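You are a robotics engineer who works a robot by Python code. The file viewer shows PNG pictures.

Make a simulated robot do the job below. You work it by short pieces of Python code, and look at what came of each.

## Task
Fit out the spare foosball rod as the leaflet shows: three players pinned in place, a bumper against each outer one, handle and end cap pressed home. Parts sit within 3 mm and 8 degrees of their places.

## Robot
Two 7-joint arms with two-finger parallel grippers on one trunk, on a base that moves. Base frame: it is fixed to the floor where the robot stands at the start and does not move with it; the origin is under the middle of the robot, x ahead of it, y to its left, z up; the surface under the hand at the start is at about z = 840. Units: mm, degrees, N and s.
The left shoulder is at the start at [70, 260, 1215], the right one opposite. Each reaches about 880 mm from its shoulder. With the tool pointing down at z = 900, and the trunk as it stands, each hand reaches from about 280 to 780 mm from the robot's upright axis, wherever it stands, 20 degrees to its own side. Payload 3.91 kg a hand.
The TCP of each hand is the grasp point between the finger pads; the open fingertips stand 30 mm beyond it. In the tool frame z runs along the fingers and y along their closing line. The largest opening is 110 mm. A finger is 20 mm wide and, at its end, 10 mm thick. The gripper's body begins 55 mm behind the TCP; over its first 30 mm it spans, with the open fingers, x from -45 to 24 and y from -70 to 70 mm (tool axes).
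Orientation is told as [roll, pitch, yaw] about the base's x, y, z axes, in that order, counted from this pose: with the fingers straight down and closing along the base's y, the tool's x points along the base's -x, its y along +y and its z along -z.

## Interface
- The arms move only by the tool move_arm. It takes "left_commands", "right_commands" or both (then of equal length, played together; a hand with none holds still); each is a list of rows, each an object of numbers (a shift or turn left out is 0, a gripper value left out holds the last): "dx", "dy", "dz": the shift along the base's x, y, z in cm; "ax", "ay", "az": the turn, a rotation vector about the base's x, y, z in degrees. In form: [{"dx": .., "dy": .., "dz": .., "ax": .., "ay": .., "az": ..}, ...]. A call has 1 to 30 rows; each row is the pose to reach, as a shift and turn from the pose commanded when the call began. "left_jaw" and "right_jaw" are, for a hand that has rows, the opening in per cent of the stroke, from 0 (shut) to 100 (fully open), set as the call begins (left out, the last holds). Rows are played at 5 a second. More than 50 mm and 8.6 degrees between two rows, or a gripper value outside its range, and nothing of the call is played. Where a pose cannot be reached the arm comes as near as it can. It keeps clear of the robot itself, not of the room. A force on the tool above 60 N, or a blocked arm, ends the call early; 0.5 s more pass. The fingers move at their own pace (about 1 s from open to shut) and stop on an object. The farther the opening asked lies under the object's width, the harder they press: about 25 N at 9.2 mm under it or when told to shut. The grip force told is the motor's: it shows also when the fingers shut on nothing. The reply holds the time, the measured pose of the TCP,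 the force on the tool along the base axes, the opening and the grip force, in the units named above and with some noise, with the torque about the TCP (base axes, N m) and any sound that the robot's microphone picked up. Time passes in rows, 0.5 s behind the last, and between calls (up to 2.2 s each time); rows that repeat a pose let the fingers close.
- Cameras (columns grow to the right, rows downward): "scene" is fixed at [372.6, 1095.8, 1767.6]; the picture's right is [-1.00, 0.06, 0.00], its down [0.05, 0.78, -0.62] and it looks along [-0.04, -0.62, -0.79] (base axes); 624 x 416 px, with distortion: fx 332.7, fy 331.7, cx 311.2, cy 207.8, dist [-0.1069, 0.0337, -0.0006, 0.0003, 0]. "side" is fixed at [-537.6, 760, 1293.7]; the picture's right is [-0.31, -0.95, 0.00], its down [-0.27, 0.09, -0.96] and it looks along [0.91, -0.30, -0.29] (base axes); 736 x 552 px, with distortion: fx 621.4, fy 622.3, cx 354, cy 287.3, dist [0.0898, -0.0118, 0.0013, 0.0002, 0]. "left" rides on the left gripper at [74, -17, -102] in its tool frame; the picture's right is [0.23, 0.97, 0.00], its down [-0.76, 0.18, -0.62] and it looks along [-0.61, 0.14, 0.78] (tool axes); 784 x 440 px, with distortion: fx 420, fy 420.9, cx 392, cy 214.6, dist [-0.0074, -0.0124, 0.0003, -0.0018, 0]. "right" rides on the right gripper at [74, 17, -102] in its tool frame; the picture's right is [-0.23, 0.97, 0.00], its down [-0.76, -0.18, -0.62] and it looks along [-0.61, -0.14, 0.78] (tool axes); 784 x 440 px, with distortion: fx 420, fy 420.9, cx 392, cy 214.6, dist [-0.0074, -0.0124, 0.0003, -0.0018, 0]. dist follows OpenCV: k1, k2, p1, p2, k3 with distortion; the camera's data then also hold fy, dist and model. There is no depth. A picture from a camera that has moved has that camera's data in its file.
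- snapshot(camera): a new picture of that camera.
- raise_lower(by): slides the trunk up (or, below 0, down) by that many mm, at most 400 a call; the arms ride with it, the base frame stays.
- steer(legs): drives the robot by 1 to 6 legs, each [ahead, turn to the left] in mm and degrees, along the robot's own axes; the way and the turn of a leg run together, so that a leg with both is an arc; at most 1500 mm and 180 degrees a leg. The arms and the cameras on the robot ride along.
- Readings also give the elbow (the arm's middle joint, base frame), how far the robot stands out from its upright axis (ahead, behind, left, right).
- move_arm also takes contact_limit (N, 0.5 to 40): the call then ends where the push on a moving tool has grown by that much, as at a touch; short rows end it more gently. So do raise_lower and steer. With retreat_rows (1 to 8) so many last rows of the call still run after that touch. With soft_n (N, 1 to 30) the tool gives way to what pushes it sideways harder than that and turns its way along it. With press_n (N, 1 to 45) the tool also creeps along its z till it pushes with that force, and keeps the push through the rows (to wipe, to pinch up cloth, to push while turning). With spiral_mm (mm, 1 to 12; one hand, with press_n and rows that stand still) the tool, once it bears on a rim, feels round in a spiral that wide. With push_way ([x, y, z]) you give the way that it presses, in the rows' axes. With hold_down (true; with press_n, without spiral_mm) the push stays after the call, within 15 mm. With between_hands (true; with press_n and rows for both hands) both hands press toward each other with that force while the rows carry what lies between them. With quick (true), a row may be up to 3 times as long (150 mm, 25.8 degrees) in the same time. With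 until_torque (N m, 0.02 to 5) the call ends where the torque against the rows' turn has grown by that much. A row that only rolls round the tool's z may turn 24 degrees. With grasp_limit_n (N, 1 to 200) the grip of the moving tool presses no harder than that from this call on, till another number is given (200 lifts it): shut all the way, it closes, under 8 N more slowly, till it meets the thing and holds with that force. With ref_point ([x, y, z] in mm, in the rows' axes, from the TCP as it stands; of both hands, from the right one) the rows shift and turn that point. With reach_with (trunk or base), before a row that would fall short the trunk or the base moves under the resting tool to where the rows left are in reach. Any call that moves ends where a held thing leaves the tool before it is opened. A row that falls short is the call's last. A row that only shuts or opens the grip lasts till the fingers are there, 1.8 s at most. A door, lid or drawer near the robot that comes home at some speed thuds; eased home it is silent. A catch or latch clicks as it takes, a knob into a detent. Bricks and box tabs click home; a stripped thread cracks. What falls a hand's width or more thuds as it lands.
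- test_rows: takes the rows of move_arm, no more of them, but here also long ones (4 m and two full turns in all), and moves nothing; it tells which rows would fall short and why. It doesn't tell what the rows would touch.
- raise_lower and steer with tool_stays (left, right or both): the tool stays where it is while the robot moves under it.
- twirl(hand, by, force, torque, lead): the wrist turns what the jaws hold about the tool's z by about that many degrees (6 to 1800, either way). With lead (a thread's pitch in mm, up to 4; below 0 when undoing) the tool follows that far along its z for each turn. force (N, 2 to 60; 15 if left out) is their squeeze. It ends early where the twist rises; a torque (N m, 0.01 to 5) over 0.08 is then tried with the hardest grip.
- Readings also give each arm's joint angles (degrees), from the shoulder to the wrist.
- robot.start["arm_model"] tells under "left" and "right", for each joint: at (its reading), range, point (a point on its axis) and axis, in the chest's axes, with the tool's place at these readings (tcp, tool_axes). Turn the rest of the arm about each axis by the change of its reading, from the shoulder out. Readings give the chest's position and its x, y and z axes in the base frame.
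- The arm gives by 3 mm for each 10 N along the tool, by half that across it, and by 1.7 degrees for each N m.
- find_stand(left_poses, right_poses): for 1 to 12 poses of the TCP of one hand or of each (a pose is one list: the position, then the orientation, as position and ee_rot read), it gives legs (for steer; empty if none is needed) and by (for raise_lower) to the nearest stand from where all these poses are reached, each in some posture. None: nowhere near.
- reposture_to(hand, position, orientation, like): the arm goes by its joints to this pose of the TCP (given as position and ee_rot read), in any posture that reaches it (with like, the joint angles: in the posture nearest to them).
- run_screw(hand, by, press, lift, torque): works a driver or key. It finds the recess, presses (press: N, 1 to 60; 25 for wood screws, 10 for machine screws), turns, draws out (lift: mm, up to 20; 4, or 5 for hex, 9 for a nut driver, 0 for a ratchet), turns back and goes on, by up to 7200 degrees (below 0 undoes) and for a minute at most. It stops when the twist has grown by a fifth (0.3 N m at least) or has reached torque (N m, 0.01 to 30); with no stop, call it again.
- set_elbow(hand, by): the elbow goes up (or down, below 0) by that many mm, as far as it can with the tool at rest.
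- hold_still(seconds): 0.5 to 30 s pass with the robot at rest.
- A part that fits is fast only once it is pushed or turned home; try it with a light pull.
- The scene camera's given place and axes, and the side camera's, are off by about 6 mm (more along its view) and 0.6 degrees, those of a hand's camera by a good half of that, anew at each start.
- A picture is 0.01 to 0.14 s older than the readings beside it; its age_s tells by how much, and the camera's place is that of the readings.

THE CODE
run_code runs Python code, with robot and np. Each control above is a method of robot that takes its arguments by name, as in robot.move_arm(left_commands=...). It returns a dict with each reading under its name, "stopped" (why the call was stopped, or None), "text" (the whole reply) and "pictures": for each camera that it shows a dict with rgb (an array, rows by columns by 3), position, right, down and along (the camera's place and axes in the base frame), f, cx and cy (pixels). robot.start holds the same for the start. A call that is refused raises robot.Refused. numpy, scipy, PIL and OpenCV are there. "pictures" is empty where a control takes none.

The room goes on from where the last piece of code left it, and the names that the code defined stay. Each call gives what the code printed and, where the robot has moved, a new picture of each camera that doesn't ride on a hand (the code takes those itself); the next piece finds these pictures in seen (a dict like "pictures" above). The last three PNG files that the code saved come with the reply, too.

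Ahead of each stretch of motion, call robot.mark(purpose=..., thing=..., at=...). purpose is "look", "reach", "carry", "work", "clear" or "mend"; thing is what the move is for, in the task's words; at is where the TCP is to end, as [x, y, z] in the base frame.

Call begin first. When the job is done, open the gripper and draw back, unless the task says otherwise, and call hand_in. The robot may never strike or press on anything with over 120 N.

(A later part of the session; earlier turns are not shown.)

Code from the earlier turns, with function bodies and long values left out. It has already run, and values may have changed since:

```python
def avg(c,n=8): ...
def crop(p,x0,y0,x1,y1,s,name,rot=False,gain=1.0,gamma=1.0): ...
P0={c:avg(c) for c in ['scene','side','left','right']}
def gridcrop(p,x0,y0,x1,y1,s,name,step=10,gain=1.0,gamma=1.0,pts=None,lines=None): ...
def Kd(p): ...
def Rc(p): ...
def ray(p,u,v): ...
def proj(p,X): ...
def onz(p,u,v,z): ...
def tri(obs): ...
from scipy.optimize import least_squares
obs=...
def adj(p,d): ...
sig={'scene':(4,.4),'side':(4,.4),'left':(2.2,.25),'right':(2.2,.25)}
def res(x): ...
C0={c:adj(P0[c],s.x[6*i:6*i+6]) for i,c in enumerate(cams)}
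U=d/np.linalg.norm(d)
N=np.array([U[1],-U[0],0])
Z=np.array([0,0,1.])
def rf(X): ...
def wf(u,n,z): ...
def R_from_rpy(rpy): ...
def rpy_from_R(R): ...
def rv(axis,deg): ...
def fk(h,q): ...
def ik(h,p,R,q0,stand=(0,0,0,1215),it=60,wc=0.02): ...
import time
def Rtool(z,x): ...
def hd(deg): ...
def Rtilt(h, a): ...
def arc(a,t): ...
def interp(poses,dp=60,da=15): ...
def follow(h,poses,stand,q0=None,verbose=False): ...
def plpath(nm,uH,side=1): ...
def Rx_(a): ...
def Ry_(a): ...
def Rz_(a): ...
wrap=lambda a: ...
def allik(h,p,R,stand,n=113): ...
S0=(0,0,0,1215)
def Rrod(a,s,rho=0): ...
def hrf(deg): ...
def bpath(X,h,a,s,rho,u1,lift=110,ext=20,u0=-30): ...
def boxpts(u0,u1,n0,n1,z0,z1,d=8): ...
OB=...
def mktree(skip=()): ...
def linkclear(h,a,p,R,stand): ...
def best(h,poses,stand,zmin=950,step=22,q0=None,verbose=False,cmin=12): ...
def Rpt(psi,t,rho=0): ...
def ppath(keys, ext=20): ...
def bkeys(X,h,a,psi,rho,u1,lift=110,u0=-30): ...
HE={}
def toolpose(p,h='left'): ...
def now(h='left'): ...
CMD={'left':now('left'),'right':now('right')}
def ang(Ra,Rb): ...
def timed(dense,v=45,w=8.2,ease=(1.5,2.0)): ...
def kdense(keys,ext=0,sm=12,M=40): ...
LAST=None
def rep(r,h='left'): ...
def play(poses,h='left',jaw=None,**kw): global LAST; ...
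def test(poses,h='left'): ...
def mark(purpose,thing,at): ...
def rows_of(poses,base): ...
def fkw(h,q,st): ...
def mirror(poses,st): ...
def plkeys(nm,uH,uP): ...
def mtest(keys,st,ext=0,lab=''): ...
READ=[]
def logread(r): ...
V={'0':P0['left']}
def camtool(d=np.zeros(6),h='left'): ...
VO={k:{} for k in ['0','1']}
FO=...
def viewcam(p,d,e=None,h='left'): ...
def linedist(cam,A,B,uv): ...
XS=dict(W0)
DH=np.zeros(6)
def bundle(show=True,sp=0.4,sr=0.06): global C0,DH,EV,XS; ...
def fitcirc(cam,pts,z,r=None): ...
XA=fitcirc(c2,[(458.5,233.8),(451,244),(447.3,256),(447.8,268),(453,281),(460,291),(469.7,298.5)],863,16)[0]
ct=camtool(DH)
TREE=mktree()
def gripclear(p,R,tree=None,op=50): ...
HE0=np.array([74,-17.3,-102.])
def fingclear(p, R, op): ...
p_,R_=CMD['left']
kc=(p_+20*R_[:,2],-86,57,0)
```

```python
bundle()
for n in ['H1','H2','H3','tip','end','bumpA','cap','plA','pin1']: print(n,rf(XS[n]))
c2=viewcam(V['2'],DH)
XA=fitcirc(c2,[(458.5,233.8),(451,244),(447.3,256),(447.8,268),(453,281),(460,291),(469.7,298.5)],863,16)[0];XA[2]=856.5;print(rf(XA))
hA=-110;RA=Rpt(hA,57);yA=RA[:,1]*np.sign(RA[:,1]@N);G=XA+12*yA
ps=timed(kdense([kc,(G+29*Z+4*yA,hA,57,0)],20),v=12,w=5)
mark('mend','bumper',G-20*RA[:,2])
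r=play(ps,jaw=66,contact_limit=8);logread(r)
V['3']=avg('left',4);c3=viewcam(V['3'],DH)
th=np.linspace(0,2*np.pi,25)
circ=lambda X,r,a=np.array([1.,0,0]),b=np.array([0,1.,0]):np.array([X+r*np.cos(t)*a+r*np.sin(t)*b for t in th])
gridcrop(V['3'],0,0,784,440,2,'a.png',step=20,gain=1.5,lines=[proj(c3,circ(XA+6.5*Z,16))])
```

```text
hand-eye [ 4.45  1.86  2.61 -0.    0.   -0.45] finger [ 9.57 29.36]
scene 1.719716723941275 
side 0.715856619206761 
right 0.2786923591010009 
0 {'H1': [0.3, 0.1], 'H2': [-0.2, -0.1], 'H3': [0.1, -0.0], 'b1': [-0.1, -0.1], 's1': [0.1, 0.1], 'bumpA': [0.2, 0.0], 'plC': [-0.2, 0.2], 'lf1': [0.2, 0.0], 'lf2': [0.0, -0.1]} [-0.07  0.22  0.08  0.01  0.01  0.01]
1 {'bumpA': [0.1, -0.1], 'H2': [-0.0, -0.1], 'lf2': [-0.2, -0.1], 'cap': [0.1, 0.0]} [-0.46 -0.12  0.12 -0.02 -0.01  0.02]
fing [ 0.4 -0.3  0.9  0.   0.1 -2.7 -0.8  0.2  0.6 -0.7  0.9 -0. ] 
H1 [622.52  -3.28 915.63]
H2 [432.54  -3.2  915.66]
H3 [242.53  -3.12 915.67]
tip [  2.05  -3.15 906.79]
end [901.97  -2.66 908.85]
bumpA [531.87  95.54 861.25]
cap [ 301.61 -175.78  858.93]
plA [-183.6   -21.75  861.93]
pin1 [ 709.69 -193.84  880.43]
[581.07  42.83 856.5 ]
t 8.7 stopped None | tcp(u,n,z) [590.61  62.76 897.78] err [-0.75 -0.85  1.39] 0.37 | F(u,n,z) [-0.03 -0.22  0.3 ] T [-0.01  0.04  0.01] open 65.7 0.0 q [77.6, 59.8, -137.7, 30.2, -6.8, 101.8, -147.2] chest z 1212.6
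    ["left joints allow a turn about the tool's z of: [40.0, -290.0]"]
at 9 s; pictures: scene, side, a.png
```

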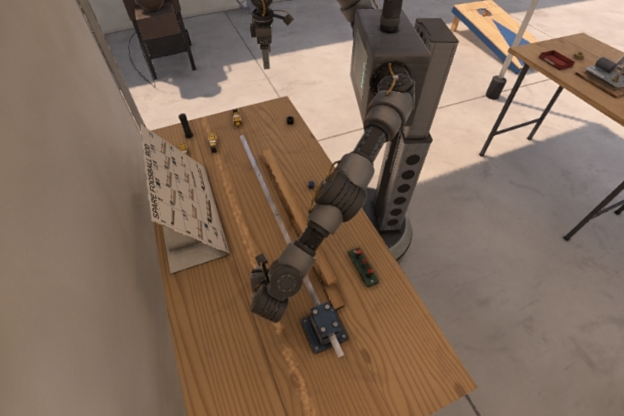

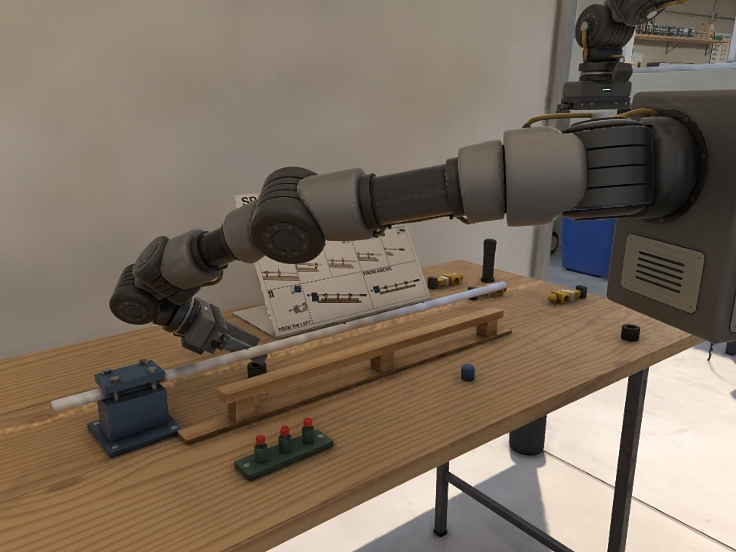

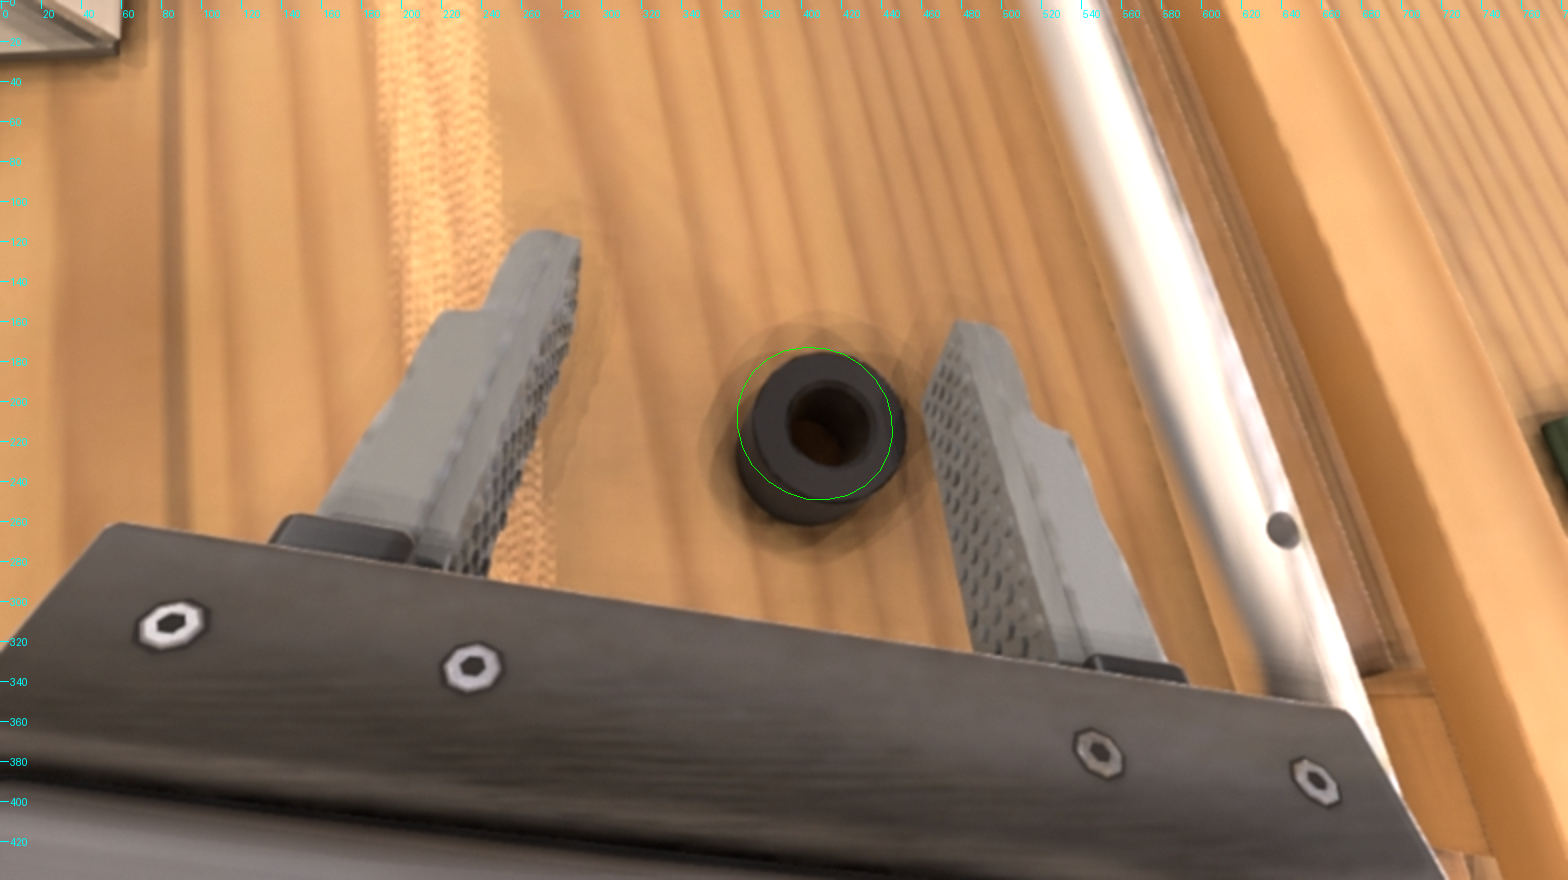

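```python
for a in READ: print(a[0]-a[2][0],a[1]-rpy_from_R(a[2][1]))
def blob(p,u,v,r,dark=True,ch=None):
    a=p['rgb'].astype(float);a=a.mean(2) if ch is None else a[...,ch]
    for it in range(3):
        x0,x1,y0,y1=max(0,int(u-r-1)),int(u+r+3),max(0,int(v-r-1)),int(v+r+3);s=a[y0:y1,x0:x1];yy,xx=np.mgrid[y0:y0+s.shape[0],x0:x0+s.shape[1]]
        m=np.hypot(xx-u,yy-v)<=r;s=s if dark else -s
        lo=np.percentile(s[m],8);hi=np.percentile(s[m],70);w=np.clip((0.5*(lo+hi)-s)/(0.3*(hi-lo))+0.5,0,1)*m
        u,v=(w*xx).sum()/w.sum(),(w*yy).sum()/w.sum()
    return round(u,2),round(v,2),round(2*np.sqrt(w.sum()/np.pi),2)
print(blob(V['3'],641,264.5,13),blob(V['1'],592.5,221.2,5.5))
gridcrop(V['3'],355,160,475,275,10,'a.png',gain=2.5,gamma=0.8,step=5)
gridcrop(V['3'],600,230,680,300,10,'b.png',gain=1,step=5)
gridcrop(V['3'],0,0,100,60,10,'c.png',gain=1.3,step=5)
```

```text
[ 1.69 -0.33 -0.01] [ 0.1   0.14 -0.01]
[ 1.55 -0.12 -0.06] [-0.    0.07  0.01]
[ 1.73 -0.7  -0.08] [-0.01 -0.03 -0.05]
(np.float64(642.98), np.float64(264.25), np.float64(18.31)) (np.float64(592.73), np.float64(222.31), np.float64(7.03))
at 9 s; pictures: a.png, b.png, c.png
```

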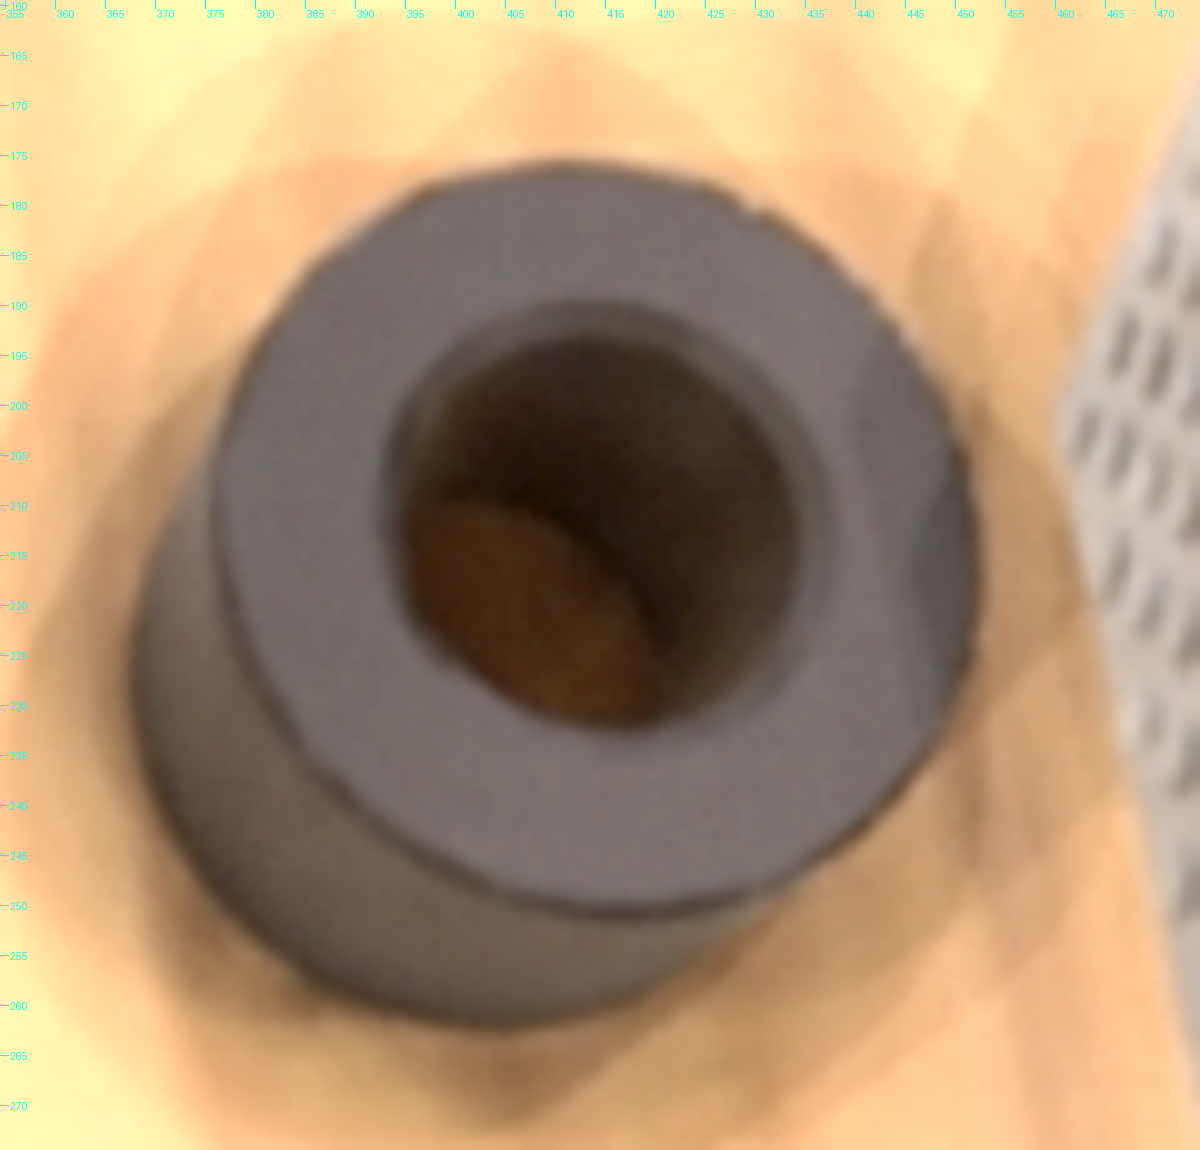

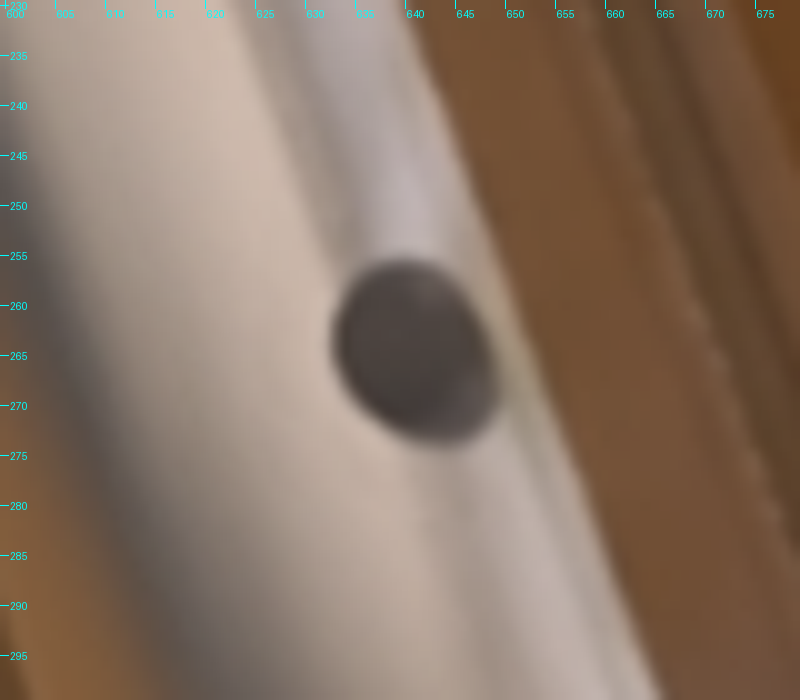

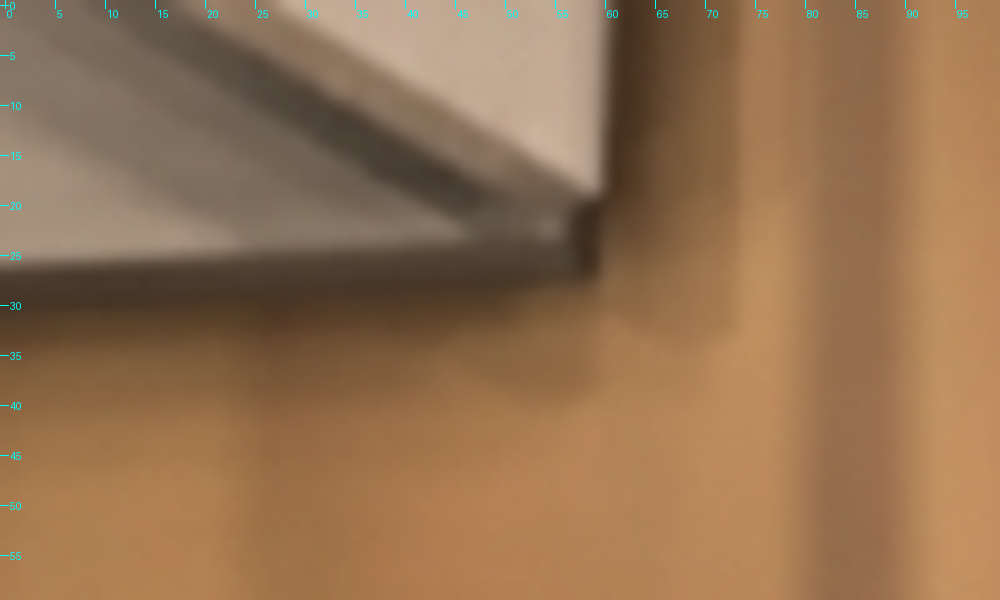

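```python
def planehit(cam,uv,P,n):
    r=ray(cam,*uv);o=np.array(cam['position']);return o+r*((P-o)@n)/(r@n)
top3=[(376,208),(380,194),(397,178.3),(411,175.5),(425,178),(440,188.5),(450.5,204),(452.7,217),(448.5,233),(435,246),(418,251),(403,248),(388,238),(379,224)]
bot3=[(367.5,226),(371,242),(383,255.5),(395,261),(405,262.3),(417,259.7)]
top2=[(458.5,233.8),(451,244),(447.3,256),(447.8,268),(453,281),(460,291),(469.7,298.5)]
bot2=[(436.5,250.5),(431.3,262),(430.7,273),(434,286),(443,298.5),(453,305.8),(463,308.3),(471,307.5)]
VO['2']={};VO['3']={'H1':(641,264.7),'lf2':(59.5,18.7)}
obs['bumpA2']={'side':(256.7,363.2)};XS['bumpA2']=XA+6*Z
obs['bpar']={};XS['bpar']=np.array([16,22.,0])
def ex1(G,vc):
    r=[];X=G['bumpA2'];rad,hh,_=G['bpar']
    for v,pts,dz in (('3',top3,0),('3',bot3,hh),('2',top2,0),('2',bot2,hh)):
        r+=[(np.linalg.norm(onz(vc[v],*q,X[2]-dz)[:2]-X[:2])-rad)/0.3 for q in pts]
    r+=[(np.linalg.norm(onz(vc['1'],341.3,203.8,X[2])-onz(vc['1'],386.4,203.8,X[2]))/2-rad)/0.2]
    return r+[(X[2]-G['bumpA'][2])/0.1,G['bpar'][2]]
EXTRA=[ex1]
import inspect
def bundle(show=True,sp=0.4,sr=0.06):
    global DH,C0,XS,EV,DL
    vs=list(VO);nm=[n for n in list(obs)]+sorted({n for v in VO.values() for n in v if n not in obs})
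    for n in nm:
        if n not in XS: XS[n]=tri([(viewcam(V[v],DH),*VO[v][n]) for v in vs if n in VO[v]])[0]
    fixed=['scene','side','right'];nv=len(vs)
    def unpack(x): return x[:18].reshape(3,6),x[18:24],x[24:29],x[29:29+6*nv].reshape(-1,6),x[29+6*nv:].reshape(-1,3)
    def res(x,out=False):
        f,d,fw,ev,X=unpack(x);r=[];G=dict(zip(nm,X));info={}
        cs={c:adj(P0[c],f[i]) for i,c in enumerate(fixed)}
        for i,c in enumerate(fixed):
            ns=[n for n in obs if c in obs[n]];e=proj(cs[c],[G[n] for n in ns])-[obs[n][c] for n in ns];r+=list(e.ravel()/0.45)
            r+=list(f[i,:3]/sig[c][0])+list(f[i,3:]/sig[c][1]);info[c]=np.abs(e).max()
        vc={}
        for i,v in enumerate(vs):
            vc[v]=viewcam(V[v],d,ev[i]);ns=list(VO[v])
            if ns:
                e=proj(vc[v],[G[n] for n in ns])-[VO[v][n] for n in ns];r+=list(e.ravel()/0.5);info[v]={n:np.round(k,1).tolist() for n,k in zip(ns,e)}
            else: info[v]={}
            r+=list(ev[i,:3]/sp)+list(ev[i,3:]/sr)
        c=camtool(d);fr=[]
        for (sx,sy),uv,uv2 in FO['left']:
            A=np.array([sx*fw[0],sy*55.05,fw[1]])+fw[2:];fr+=list(proj(c,A)[0]-uv)+[linedist(c,A,A-[0,0,50],uv2)/2]
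        r+=list(np.array(fr)/0.7);info['fing']=np.round(fr,1)
        r+=list(d[:3]/2.5)+list(d[3:]/.3)+[(fw[0]-10)/.5,(fw[1]-29.5)/1.]+list(fw[2:]/1.0)
        g=G.get
        r+=[(g('H1')[2]-g('H2')[2])/.3,(g('H3')[2]-g('H2')[2])/.3,(g('plA')[2]-g('plB')[2])/.3,(g('plA')[2]-g('plC')[2])/.3,(g('bumpA')[2]-g('bumpB')[2])/.5,(g('pin1')[2]-g('pin3')[2])/.5,(g('s1')[2]-g('s3')[2])/.3,(g('s1')[2]-g('s2')[2])/.3]
        r+=list((g('H1')+g('H3')-2*g('H2'))/0.2)
        for fn in EXTRA:
            e=fn(G,vc);r+=list(e);info[fn.__name__]=np.round(np.abs(e).max(),1)
        return (info,cs) if out else np.array(r)
    x0=np.r_[np.zeros(18),DH,10,30,0,0,0,np.zeros(6*nv),np.array([XS[n] for n in nm]).ravel()]
    s=least_squares(res,x0,loss='soft_l1',f_scale=2,max_nfev=15)
    f,d,fw,ev,X=unpack(s.x);DH=d;XS.update(zip(nm,X));info,cs=res(s.x,True);C0.update(cs);EV=dict(zip(vs,ev));DL=fw[2:]
    print('hand-eye',d,'finger',fw)
    if show:
        for k,v in info.items(): print(k,v,EV.get(k,''))
t0=time.time();bundle();print(time.time()-t0)
for n in ['H1','H2','H3','tip','end','bumpA','bumpA2','cap','plA','pin1']: print(n,rf(XS[n]))
print(XS['bpar'])
```

```text
hand-eye [ 3.95  1.45  1.99 -0.05  0.03 -0.49] finger [ 9.53 29.22 -0.27 -0.16 -0.62]
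scene 1.7687818555667434 
side 0.8179282441964801 
right 0.37009340701575866 
0 {'H1': [0.2, 0.1], 'H2': [-0.0, -0.2], 'H3': [0.1, -0.2], 'b1': [-0.2, -0.2], 's1': [0.0, 0.1], 'bumpA': [0.3, 0.2], 'plC': [-0.4, 0.2], 'lf1': [0.3, -0.0], 'lf2': [-0.0, -0.1]} [-0.18  0.05 -0.16 -0.01  0.01 -0.01]
1 {'bumpA': [0.2, -0.0], 'H2': [-0.1, -0.2], 'lf2': [0.2, -0.1], 'cap': [0.1, 0.1]} [ 0.23 -0.52  0.04 -0.03 -0.01  0.  ]
2 {} [-1.09  0.39  0.02  0.    0.02 -0.01]
3 {'H1': [0.0, 1.2], 'lf2': [-0.2, -0.2]} [ 1.84  0.19 -0.21  0.02  0.06  0.04]
fing [ 0.4 -0.4  0.5  0.  -0.1 -1.4 -0.5  0.2  0.6 -0.3  0.8  0.3] 
ex1 1.0 
13.500969648361206
H1 [622.37  -3.16 915.62]
H2 [432.34  -3.11 915.68]
H3 [242.32  -3.06 915.74]
tip [  2.15  -3.06 906.91]
end [902.1   -2.69 908.75]
bumpA [531.76  95.66 861.89]
bumpA2 [582.27  42.02 861.91]
cap [ 301.36 -175.96  859.28]
plA [-183.72  -21.77  862.06]
pin1 [ 709.71 -194.04  880.33]
[15.83 22.94  0.  ]
at 9 s; pictures: none, as the robot has not moved
```

```python
def rodlines(cam,A,B,r=8):
    d=(B-A)/np.linalg.norm(B-A);o=np.array(cam['position']);w=(A-o)-d*((A-o)@d);D=np.linalg.norm(w);w/=D;s=np.cross(d,w)
    out=[]
    for sg in(1,-1):
        off=r*(sg*s*np.sqrt(1-(r/D)**2)-w*r/D);X=np.array([A+(B-A)*t+off for t in np.linspace(0,1,30)])
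        X=X[((X-o)@cam['along'])>0.6*np.linalg.norm(X-o,axis=1)];out.append(proj(cam,X))
    return out
A_,B_=XS['H3']-7.8*Z,XS['H1']-7.8*Z+80*U
gridcrop(V['2'],600,0,784,440,3,'a.png',step=20,gain=1.2,lines=rodlines(viewcam(V['2'],DH),A_,B_))
gridcrop(V['3'],480,0,720,440,3,'b.png',step=20,gain=1.2,lines=rodlines(viewcam(V['3'],DH),A_,B_))
gridcrop(V['1'],440,0,784,340,4,'c.png',step=20,gain=1.2,lines=rodlines(viewcam(V['1'],DH),A_-100*U,B_))
print(viewcam(V['2'],DH)['position'],V['2']['age_s'],V['3']['age_s'])
```

```text
[ 478.48  671.92 1018.73] 0.025 0.032
at 9 s; pictures: a.png, b.png, c.png
```

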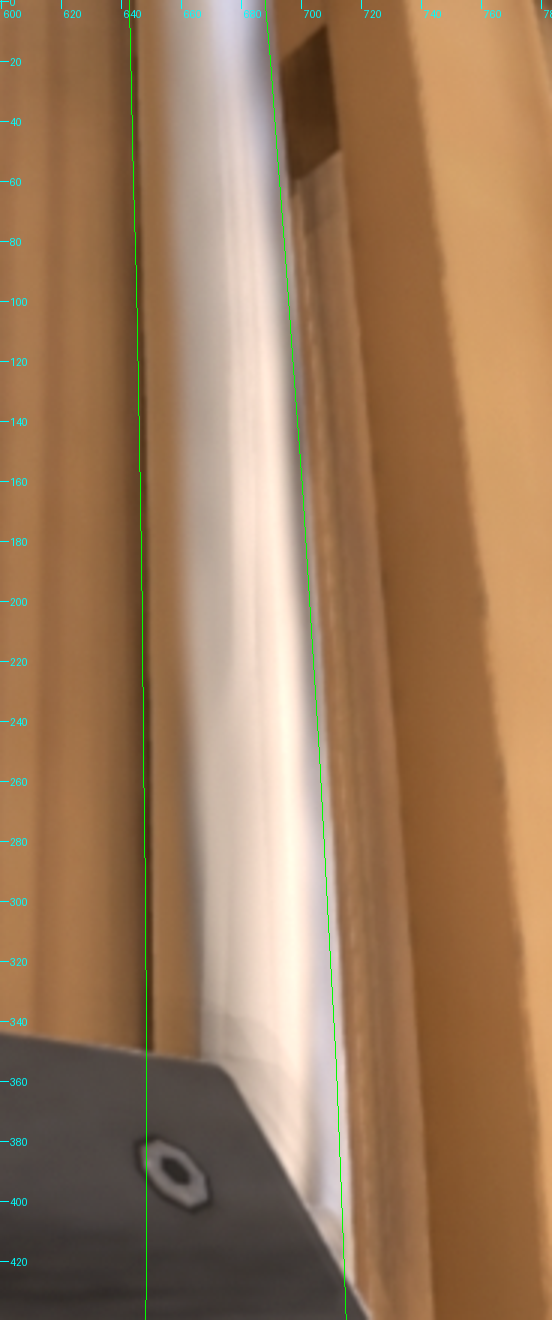

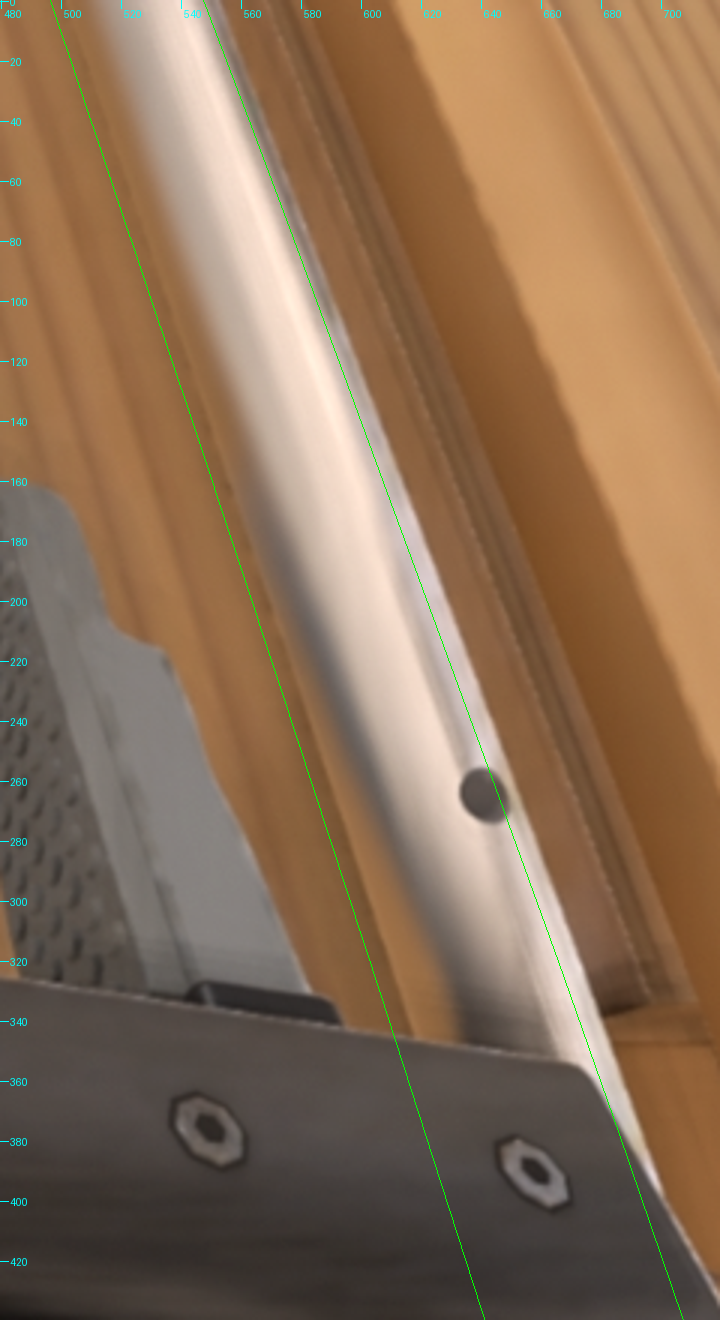

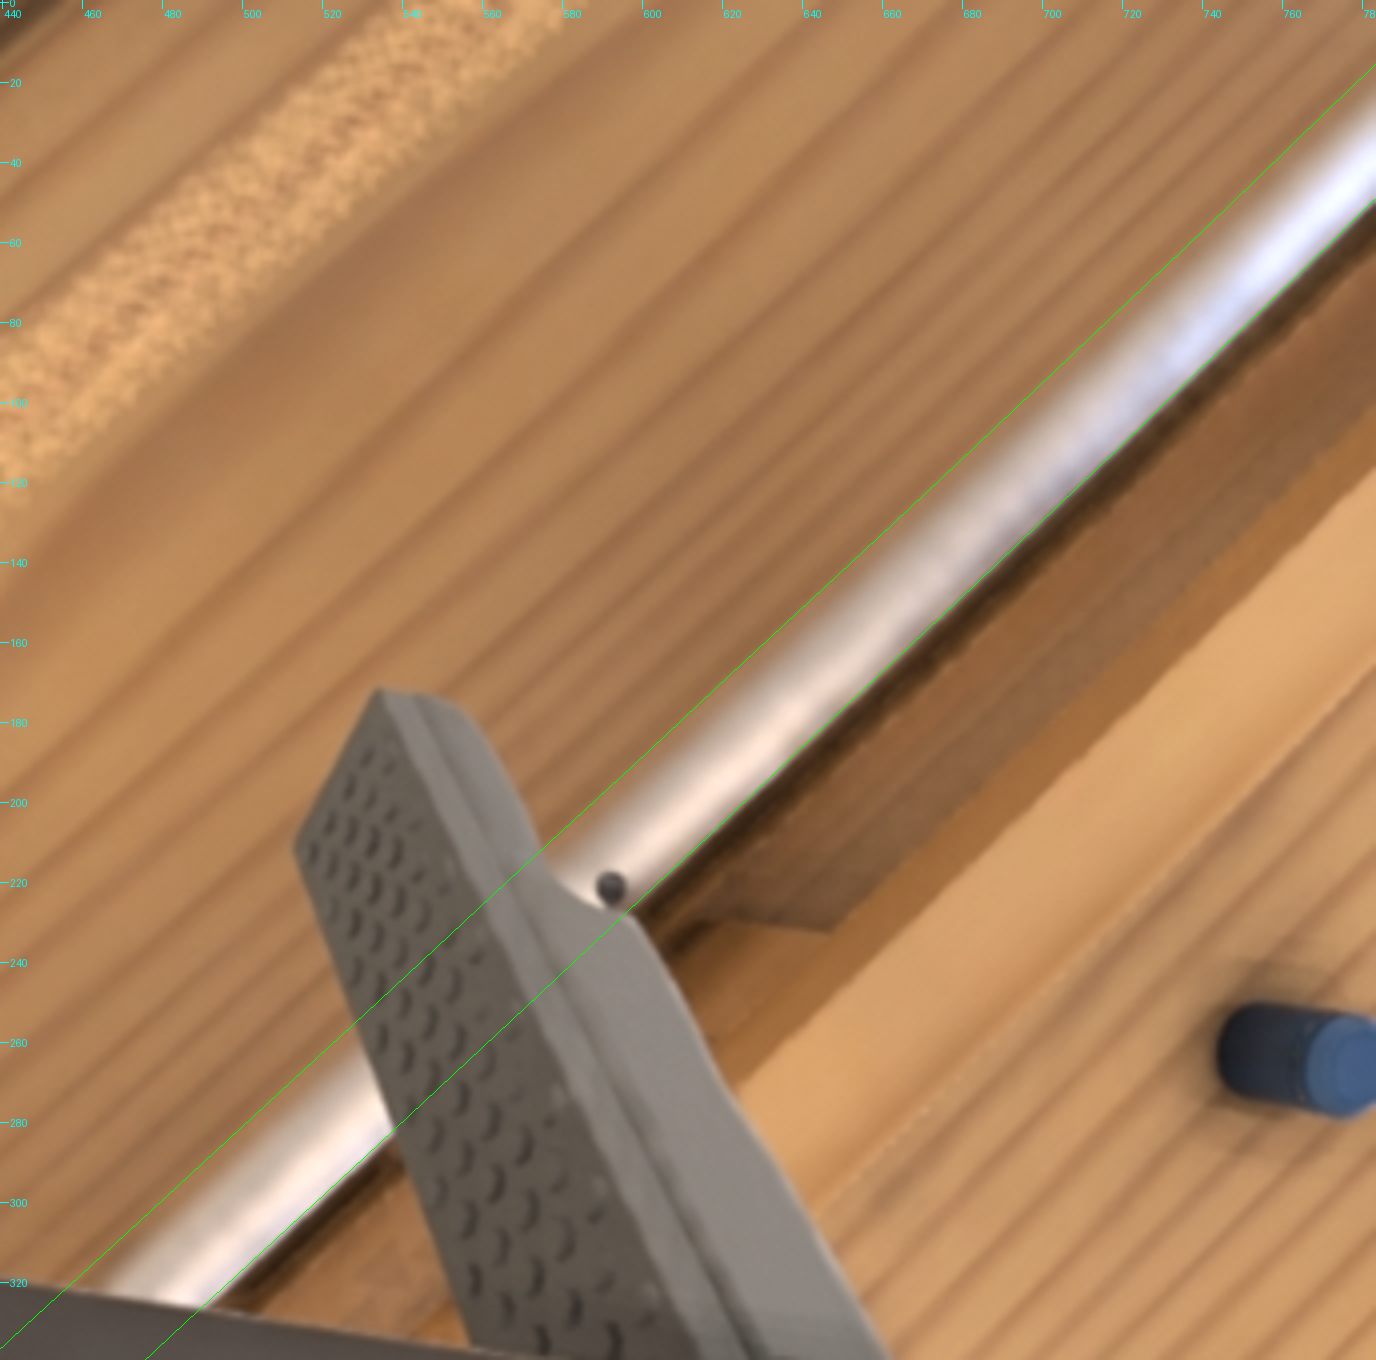

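```python
c3=viewcam(V['3'],DH)
X,r_,e=fitcirc(c3,top3,862);print(rf(X),r_,e)
XA=X.copy();XA[2]=856
CMD['left']=now();p_,R_=CMD['left']
G=XA+11.5*yA
print('now grip pt',rf(p_+20*R_[:,2]),'goal',rf(G))
ps=timed(kdense([(p_+20*R_[:,2],hA,57,0),(G+19*Z,hA,57,0),(G,hA,57,0)],20,sm=6),v=8,w=5,ease=(1,1.5))
print([(min(gripclear(*q,op=66)[:5]),fingclear(*q,66)) for q in ps])
mark('reach','bumper',ps[-1][0])
r=play(ps,contact_limit=6);logread(r)
if not r['stopped']:
    V['4']=avg('left',3)
    r=play([ps[-1]],jaw=0)
    V['5']=avg('left',4)
    gridcrop(V['4'],200,40,600,340,3,'a.png',step=20,gain=1.5)
    gridcrop(V['5'],260,60,500,300,5,'b.png',step=10,gain=2.2,gamma=0.85)
```

```text
[582.65  40.16 862.  ] 15.797004065913871 [ 0.09  0.02  0.06  0.05  0.04 -0.31  0.04  0.12  0.1  -0.1   0.09 -0.03 -0.07 -0.09]
now grip pt [574.84  57.13 886.84] goal [578.71  50.96 856.  ]
[(5, np.float64(7.2)), (5, np.float64(4.1)), (7, np.float64(5.5)), (10, np.float64(5.5)), (13, np.float64(5.5)), (12, np.float64(5.5))]
t 10.5 stopped None | tcp(u,n,z) [593.76  58.13 867.8 ] err [-0.72  1.43  0.91] 0.3 | F(u,n,z) [-0.08  1.14  0.  ] T [ 0.    0.   -0.03] open 65.7 0.0 q [65.1, 56.0, -128.0, 18.4, -1.5, 106.5, -144.7] chest z 1214.7
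    ["left joints allow a turn about the tool's z of: [20.0, -280.0]"]
t 11.7 stopped None | tcp(u,n,z) [594.58  57.52 866.92] err [0.11 0.82 0.03] 0.29 | F(u,n,z) [ 0.54 -0.02  0.7 ] T [-0.04 -0.04  0.  ] open 30.2 24.8 q [63.7, 55.1, -127.0, 15.7, -1.5, 108.1, -144.7] chest z 1214.7
    ["left joints allow a turn about the tool's z of: [20.0, -280.0]"]
at 12 s; pictures: scene, side, a.png, b.png
```

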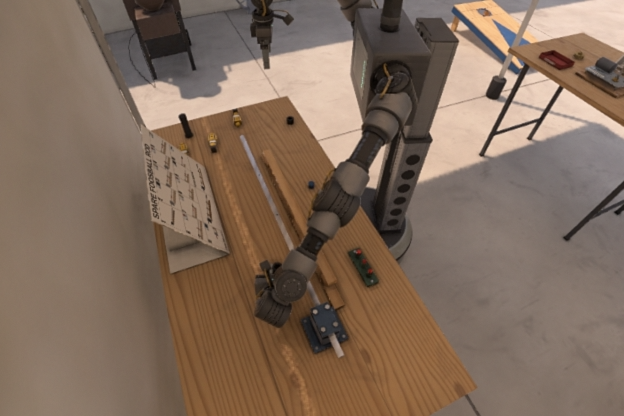

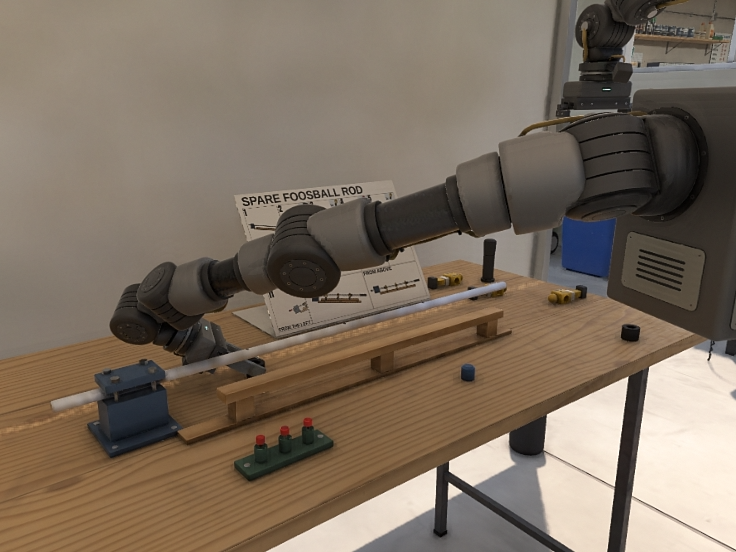

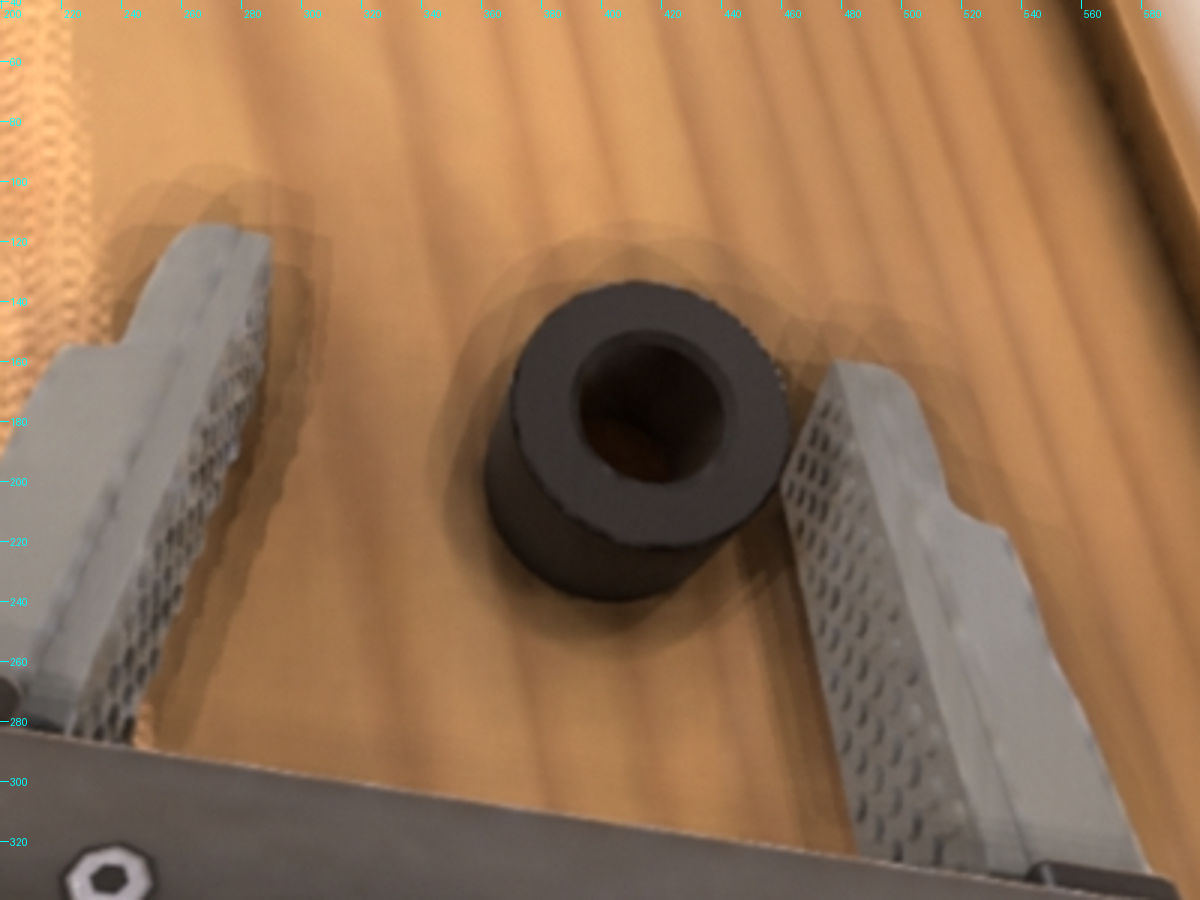

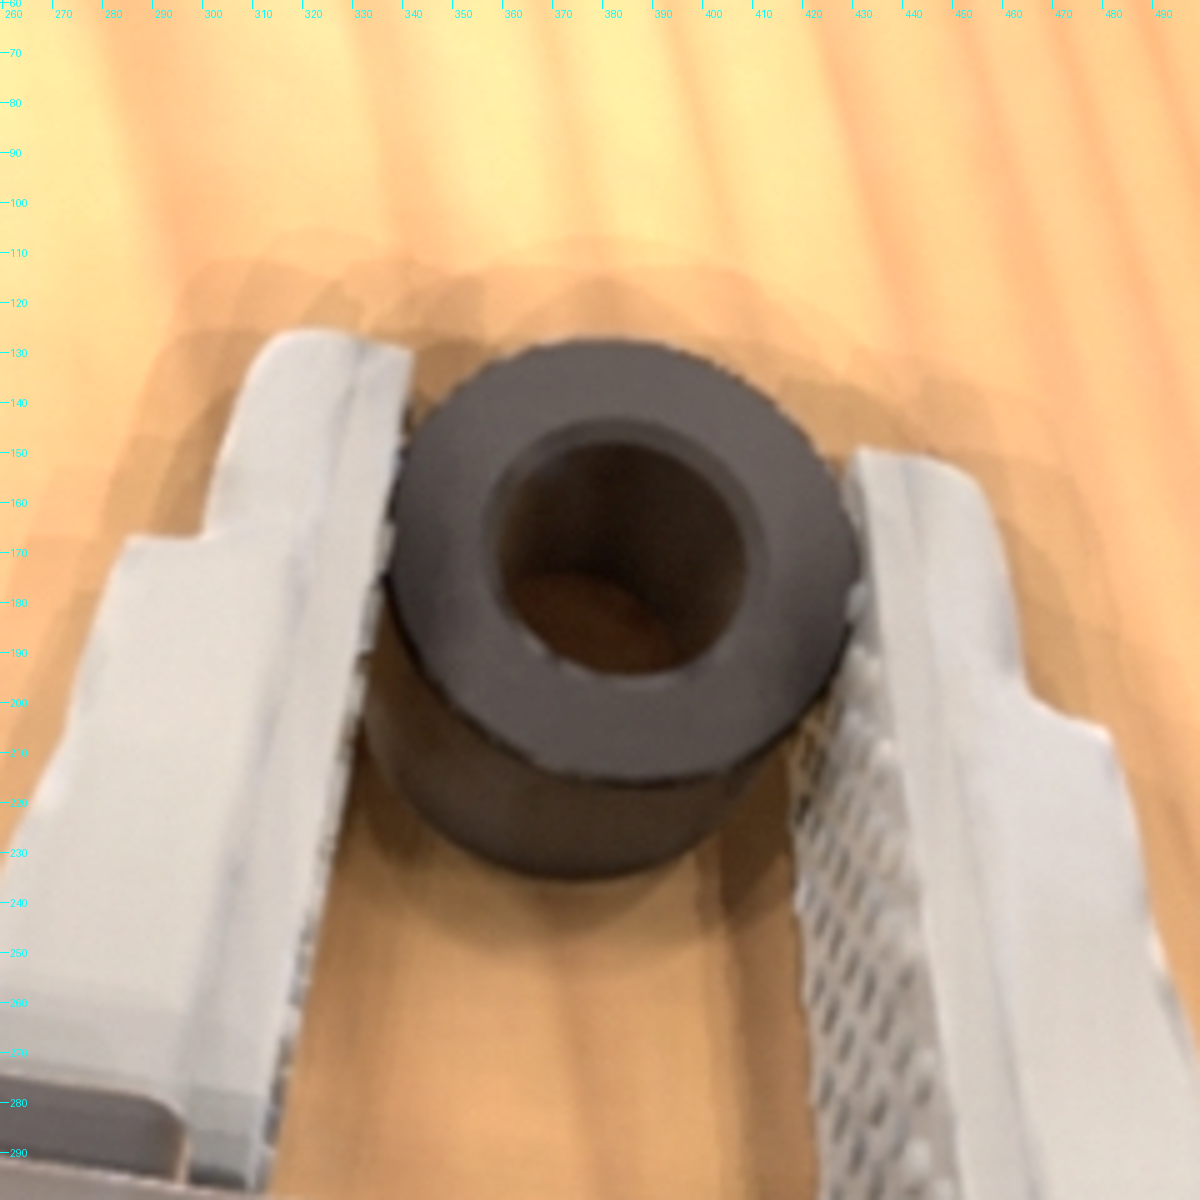

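```python
top5=[(337.5,168),(340,153),(350,138),(365,129),(380,127),(394,129),(409,136),(421,148),(429,163),(431.5,174),(420,203),(404,214),(388,217),(371,215),(355,205),(343,190)]
c5=viewcam(V['5'],DH);p5,R5=toolpose(V['5'])
for z in (861,862,863):
    X,r_,e=fitcirc(c5,top5,z);print(z,(X-p5)@R5,r_,np.abs(e).max())
X,r_,e=fitcirc(c5,[(357,167),(361,154),(372,145.5),(383,143),(396,146),(407,155),(413,170),(409,185),(398,195),(386,197),(372,193),(361,182)],862);print('chamfer',(X-p5)@R5,r_)
X,r_,e=fitcirc(c5,[(333,204),(340,219),(352,230),(365,234.5),(375,235.5),(390,232.5),(402,225),(410,214)],839,15.83);print('bottom',rf(X),e)
X,r_,e=fitcirc(c5,top5,862);print('top',rf(X))
BT=(X-p5)@R5;BA=Z@R5;print(BT,BA)
CMD['left']=now();p_,R_=CMD['left'];g0=p_+20*R_[:,2]
kM=(wf(300,15,985),-10,12,-4)
segA=timed(kdense([(g0,hA,57,0),(g0+60*Z+2*N,hA+3,57,0),(wf(540,50,975),-90,50,0),kM],20,sm=10))
kT=(wf(-42,-3,925),90,-33,-8)
segB=timed(kdense([kM,(wf(-20,-3,992),72,-25,-8),(wf(-48,-3,965),90,-33,-8),kT],20,sm=8))
print(len(segA),len(segB));print([min(gripclear(*q,op=32)[:5]) for q in segA]);print([gripclear(*q,op=32)[:5] for q in segB])
sl=timed(kdense([kT,(wf(-30,-3,907.5),90,-33,-8),(wf(648,-3,907.5),90,-33,-8)],20,sm=0))
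r=test(segA+segB+sl)
```

```text
861 [ 4.08  0.49 17.16] 15.917270695482133 0.38
862 [ 4.67  0.37 16.23] 15.790567077562109 0.38
863 [ 5.25  0.24 15.29] 15.663863459643169 0.38
chamfer [ 4.88  0.43 16.55] 9.466328180271232
bottom [579.62  51.95 839.  ] [-0.26  0.01  0.23  0.01 -0.02 -0.07 -0.05 -0.07]
top [579.56  51.58 862.  ]
[ 4.67  0.37 16.23] [ 0.84 -0.   -0.54]
16 16
[16, 18, 26, 38, 43, 46, 47, 48, 49, 50, 51, 52, 53, 54, 55, 55]
[[136, 163, 191, 194, 56], [139, 167, 195, 194, 57], [140, 169, 196, 192, 58], [143, 171, 199, 190, 59], [143, 173, 200, 187, 60], [142, 174, 199, 183, 60], [141, 176, 197, 178, 60], [139, 176, 193, 172, 60], [137, 177, 189, 163, 60], [135, 177, 184, 152, 60], [131, 175, 178, 141, 59], [126, 172, 170, 128, 57], [115, 163, 157, 113, 56], [99, 148, 139, 92, 54], [68, 118, 107, 60, 37], [57, 107, 97, 49, 30]]
every row is in reach
at 12 s; pictures: scene, side
```

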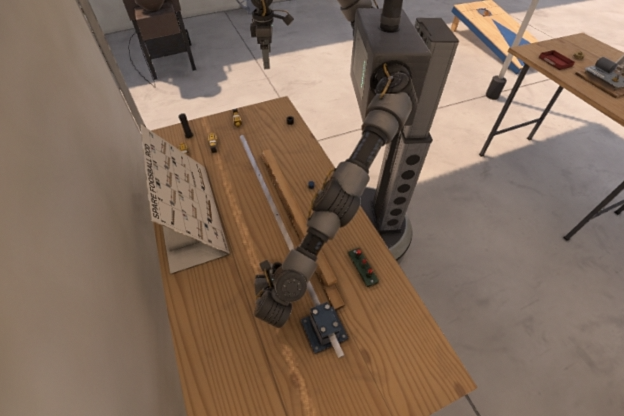

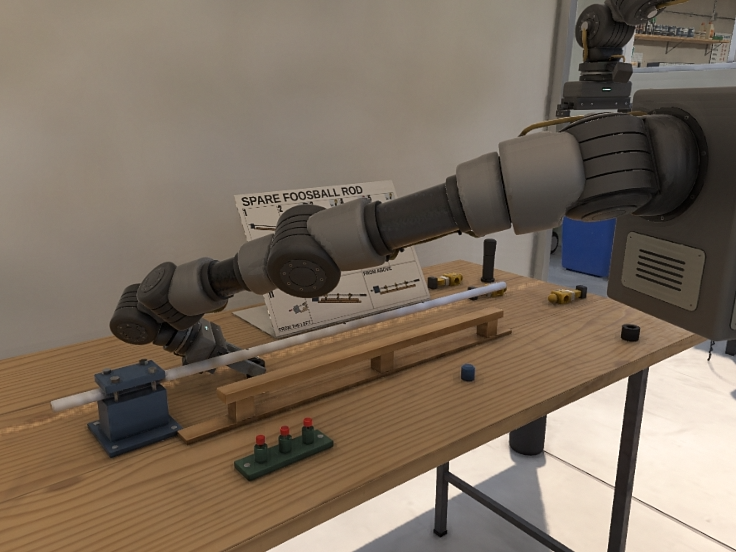

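```python
kM=(wf(337,15,985),-12,12,-4)
segA=timed(kdense([(g0,hA,57,0),(g0+60*Z+2*N,hA+3,57,0),(wf(540,50,975),-90,50,0),kM],20,sm=10),ease=(3,1.5))
segB=timed(kdense([kM,(wf(-20,-3,992),72,-25,-8),(wf(-48,-3,965),90,-33,-8),kT],20,sm=8),ease=(1.5,3))
mark('carry','bumper',segB[-1][0])
r=play(segA);logread(r);V['6']=avg('left',4);V['6']['read']=np.array(r['left_position'])
if not r['stopped']:
    r=play(segB);logread(r);V['7']=avg('left',4);V['7']['read']=np.array(r['left_position'])
for a in READ[-3:]: print(a[0]-a[2][0],a[1]-rpy_from_R(a[2][1]))
for v,f in (('6','a.png'),('7','b.png')):
    c=viewcam(V[v],DH)
    gridcrop(V[v],0,0,784,440,2,f,step=20,gain=1.3,pts=proj(c,[XS[n] for n in ('H2','H3','tip','cap','plA','bumpB')]))
```

```text
t 16.2 stopped None | tcp(u,n,z) [ 338.92    9.96 1006.28] err [1.05 0.39 2.05] 0.41 | F(u,n,z) [-0.21 -0.92 -0.4 ] T [-0.   -0.02 -0.01] open 30.2 24.6 q [116.7, 53.7, -118.0, 123.8, -73.0, -6.3, -15.4] chest z 1214.4
    ["left joints allow a turn about the tool's z of: [150.0, -180.0]"]
t 20.1 stopped None | tcp(u,n,z) [-31.43  -5.37 940.98] err [-0.32 -0.03 -0.63] 0.21 | F(u,n,z) [-0.2   0.57 -1.  ] T [-0.01  0.02  0.01] open 30.2 25.3 q [87.2, 19.3, -96.0, 92.7, -50.1, -10.5, 86.3] chest z 1214.2
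    ["left joints allow a turn about the tool's z of: [280.0, -100.0]"]
[-0.36  0.17 -0.5 ] [0.08 0.11 0.06]
[ 0.43 -0.67 -1.38] [ 0.03 -0.05  0.03]
[1.89 0.25 0.12] [-0.13  0.17 -0.02]
at 20 s; pictures: scene, side, a.png, b.png
```

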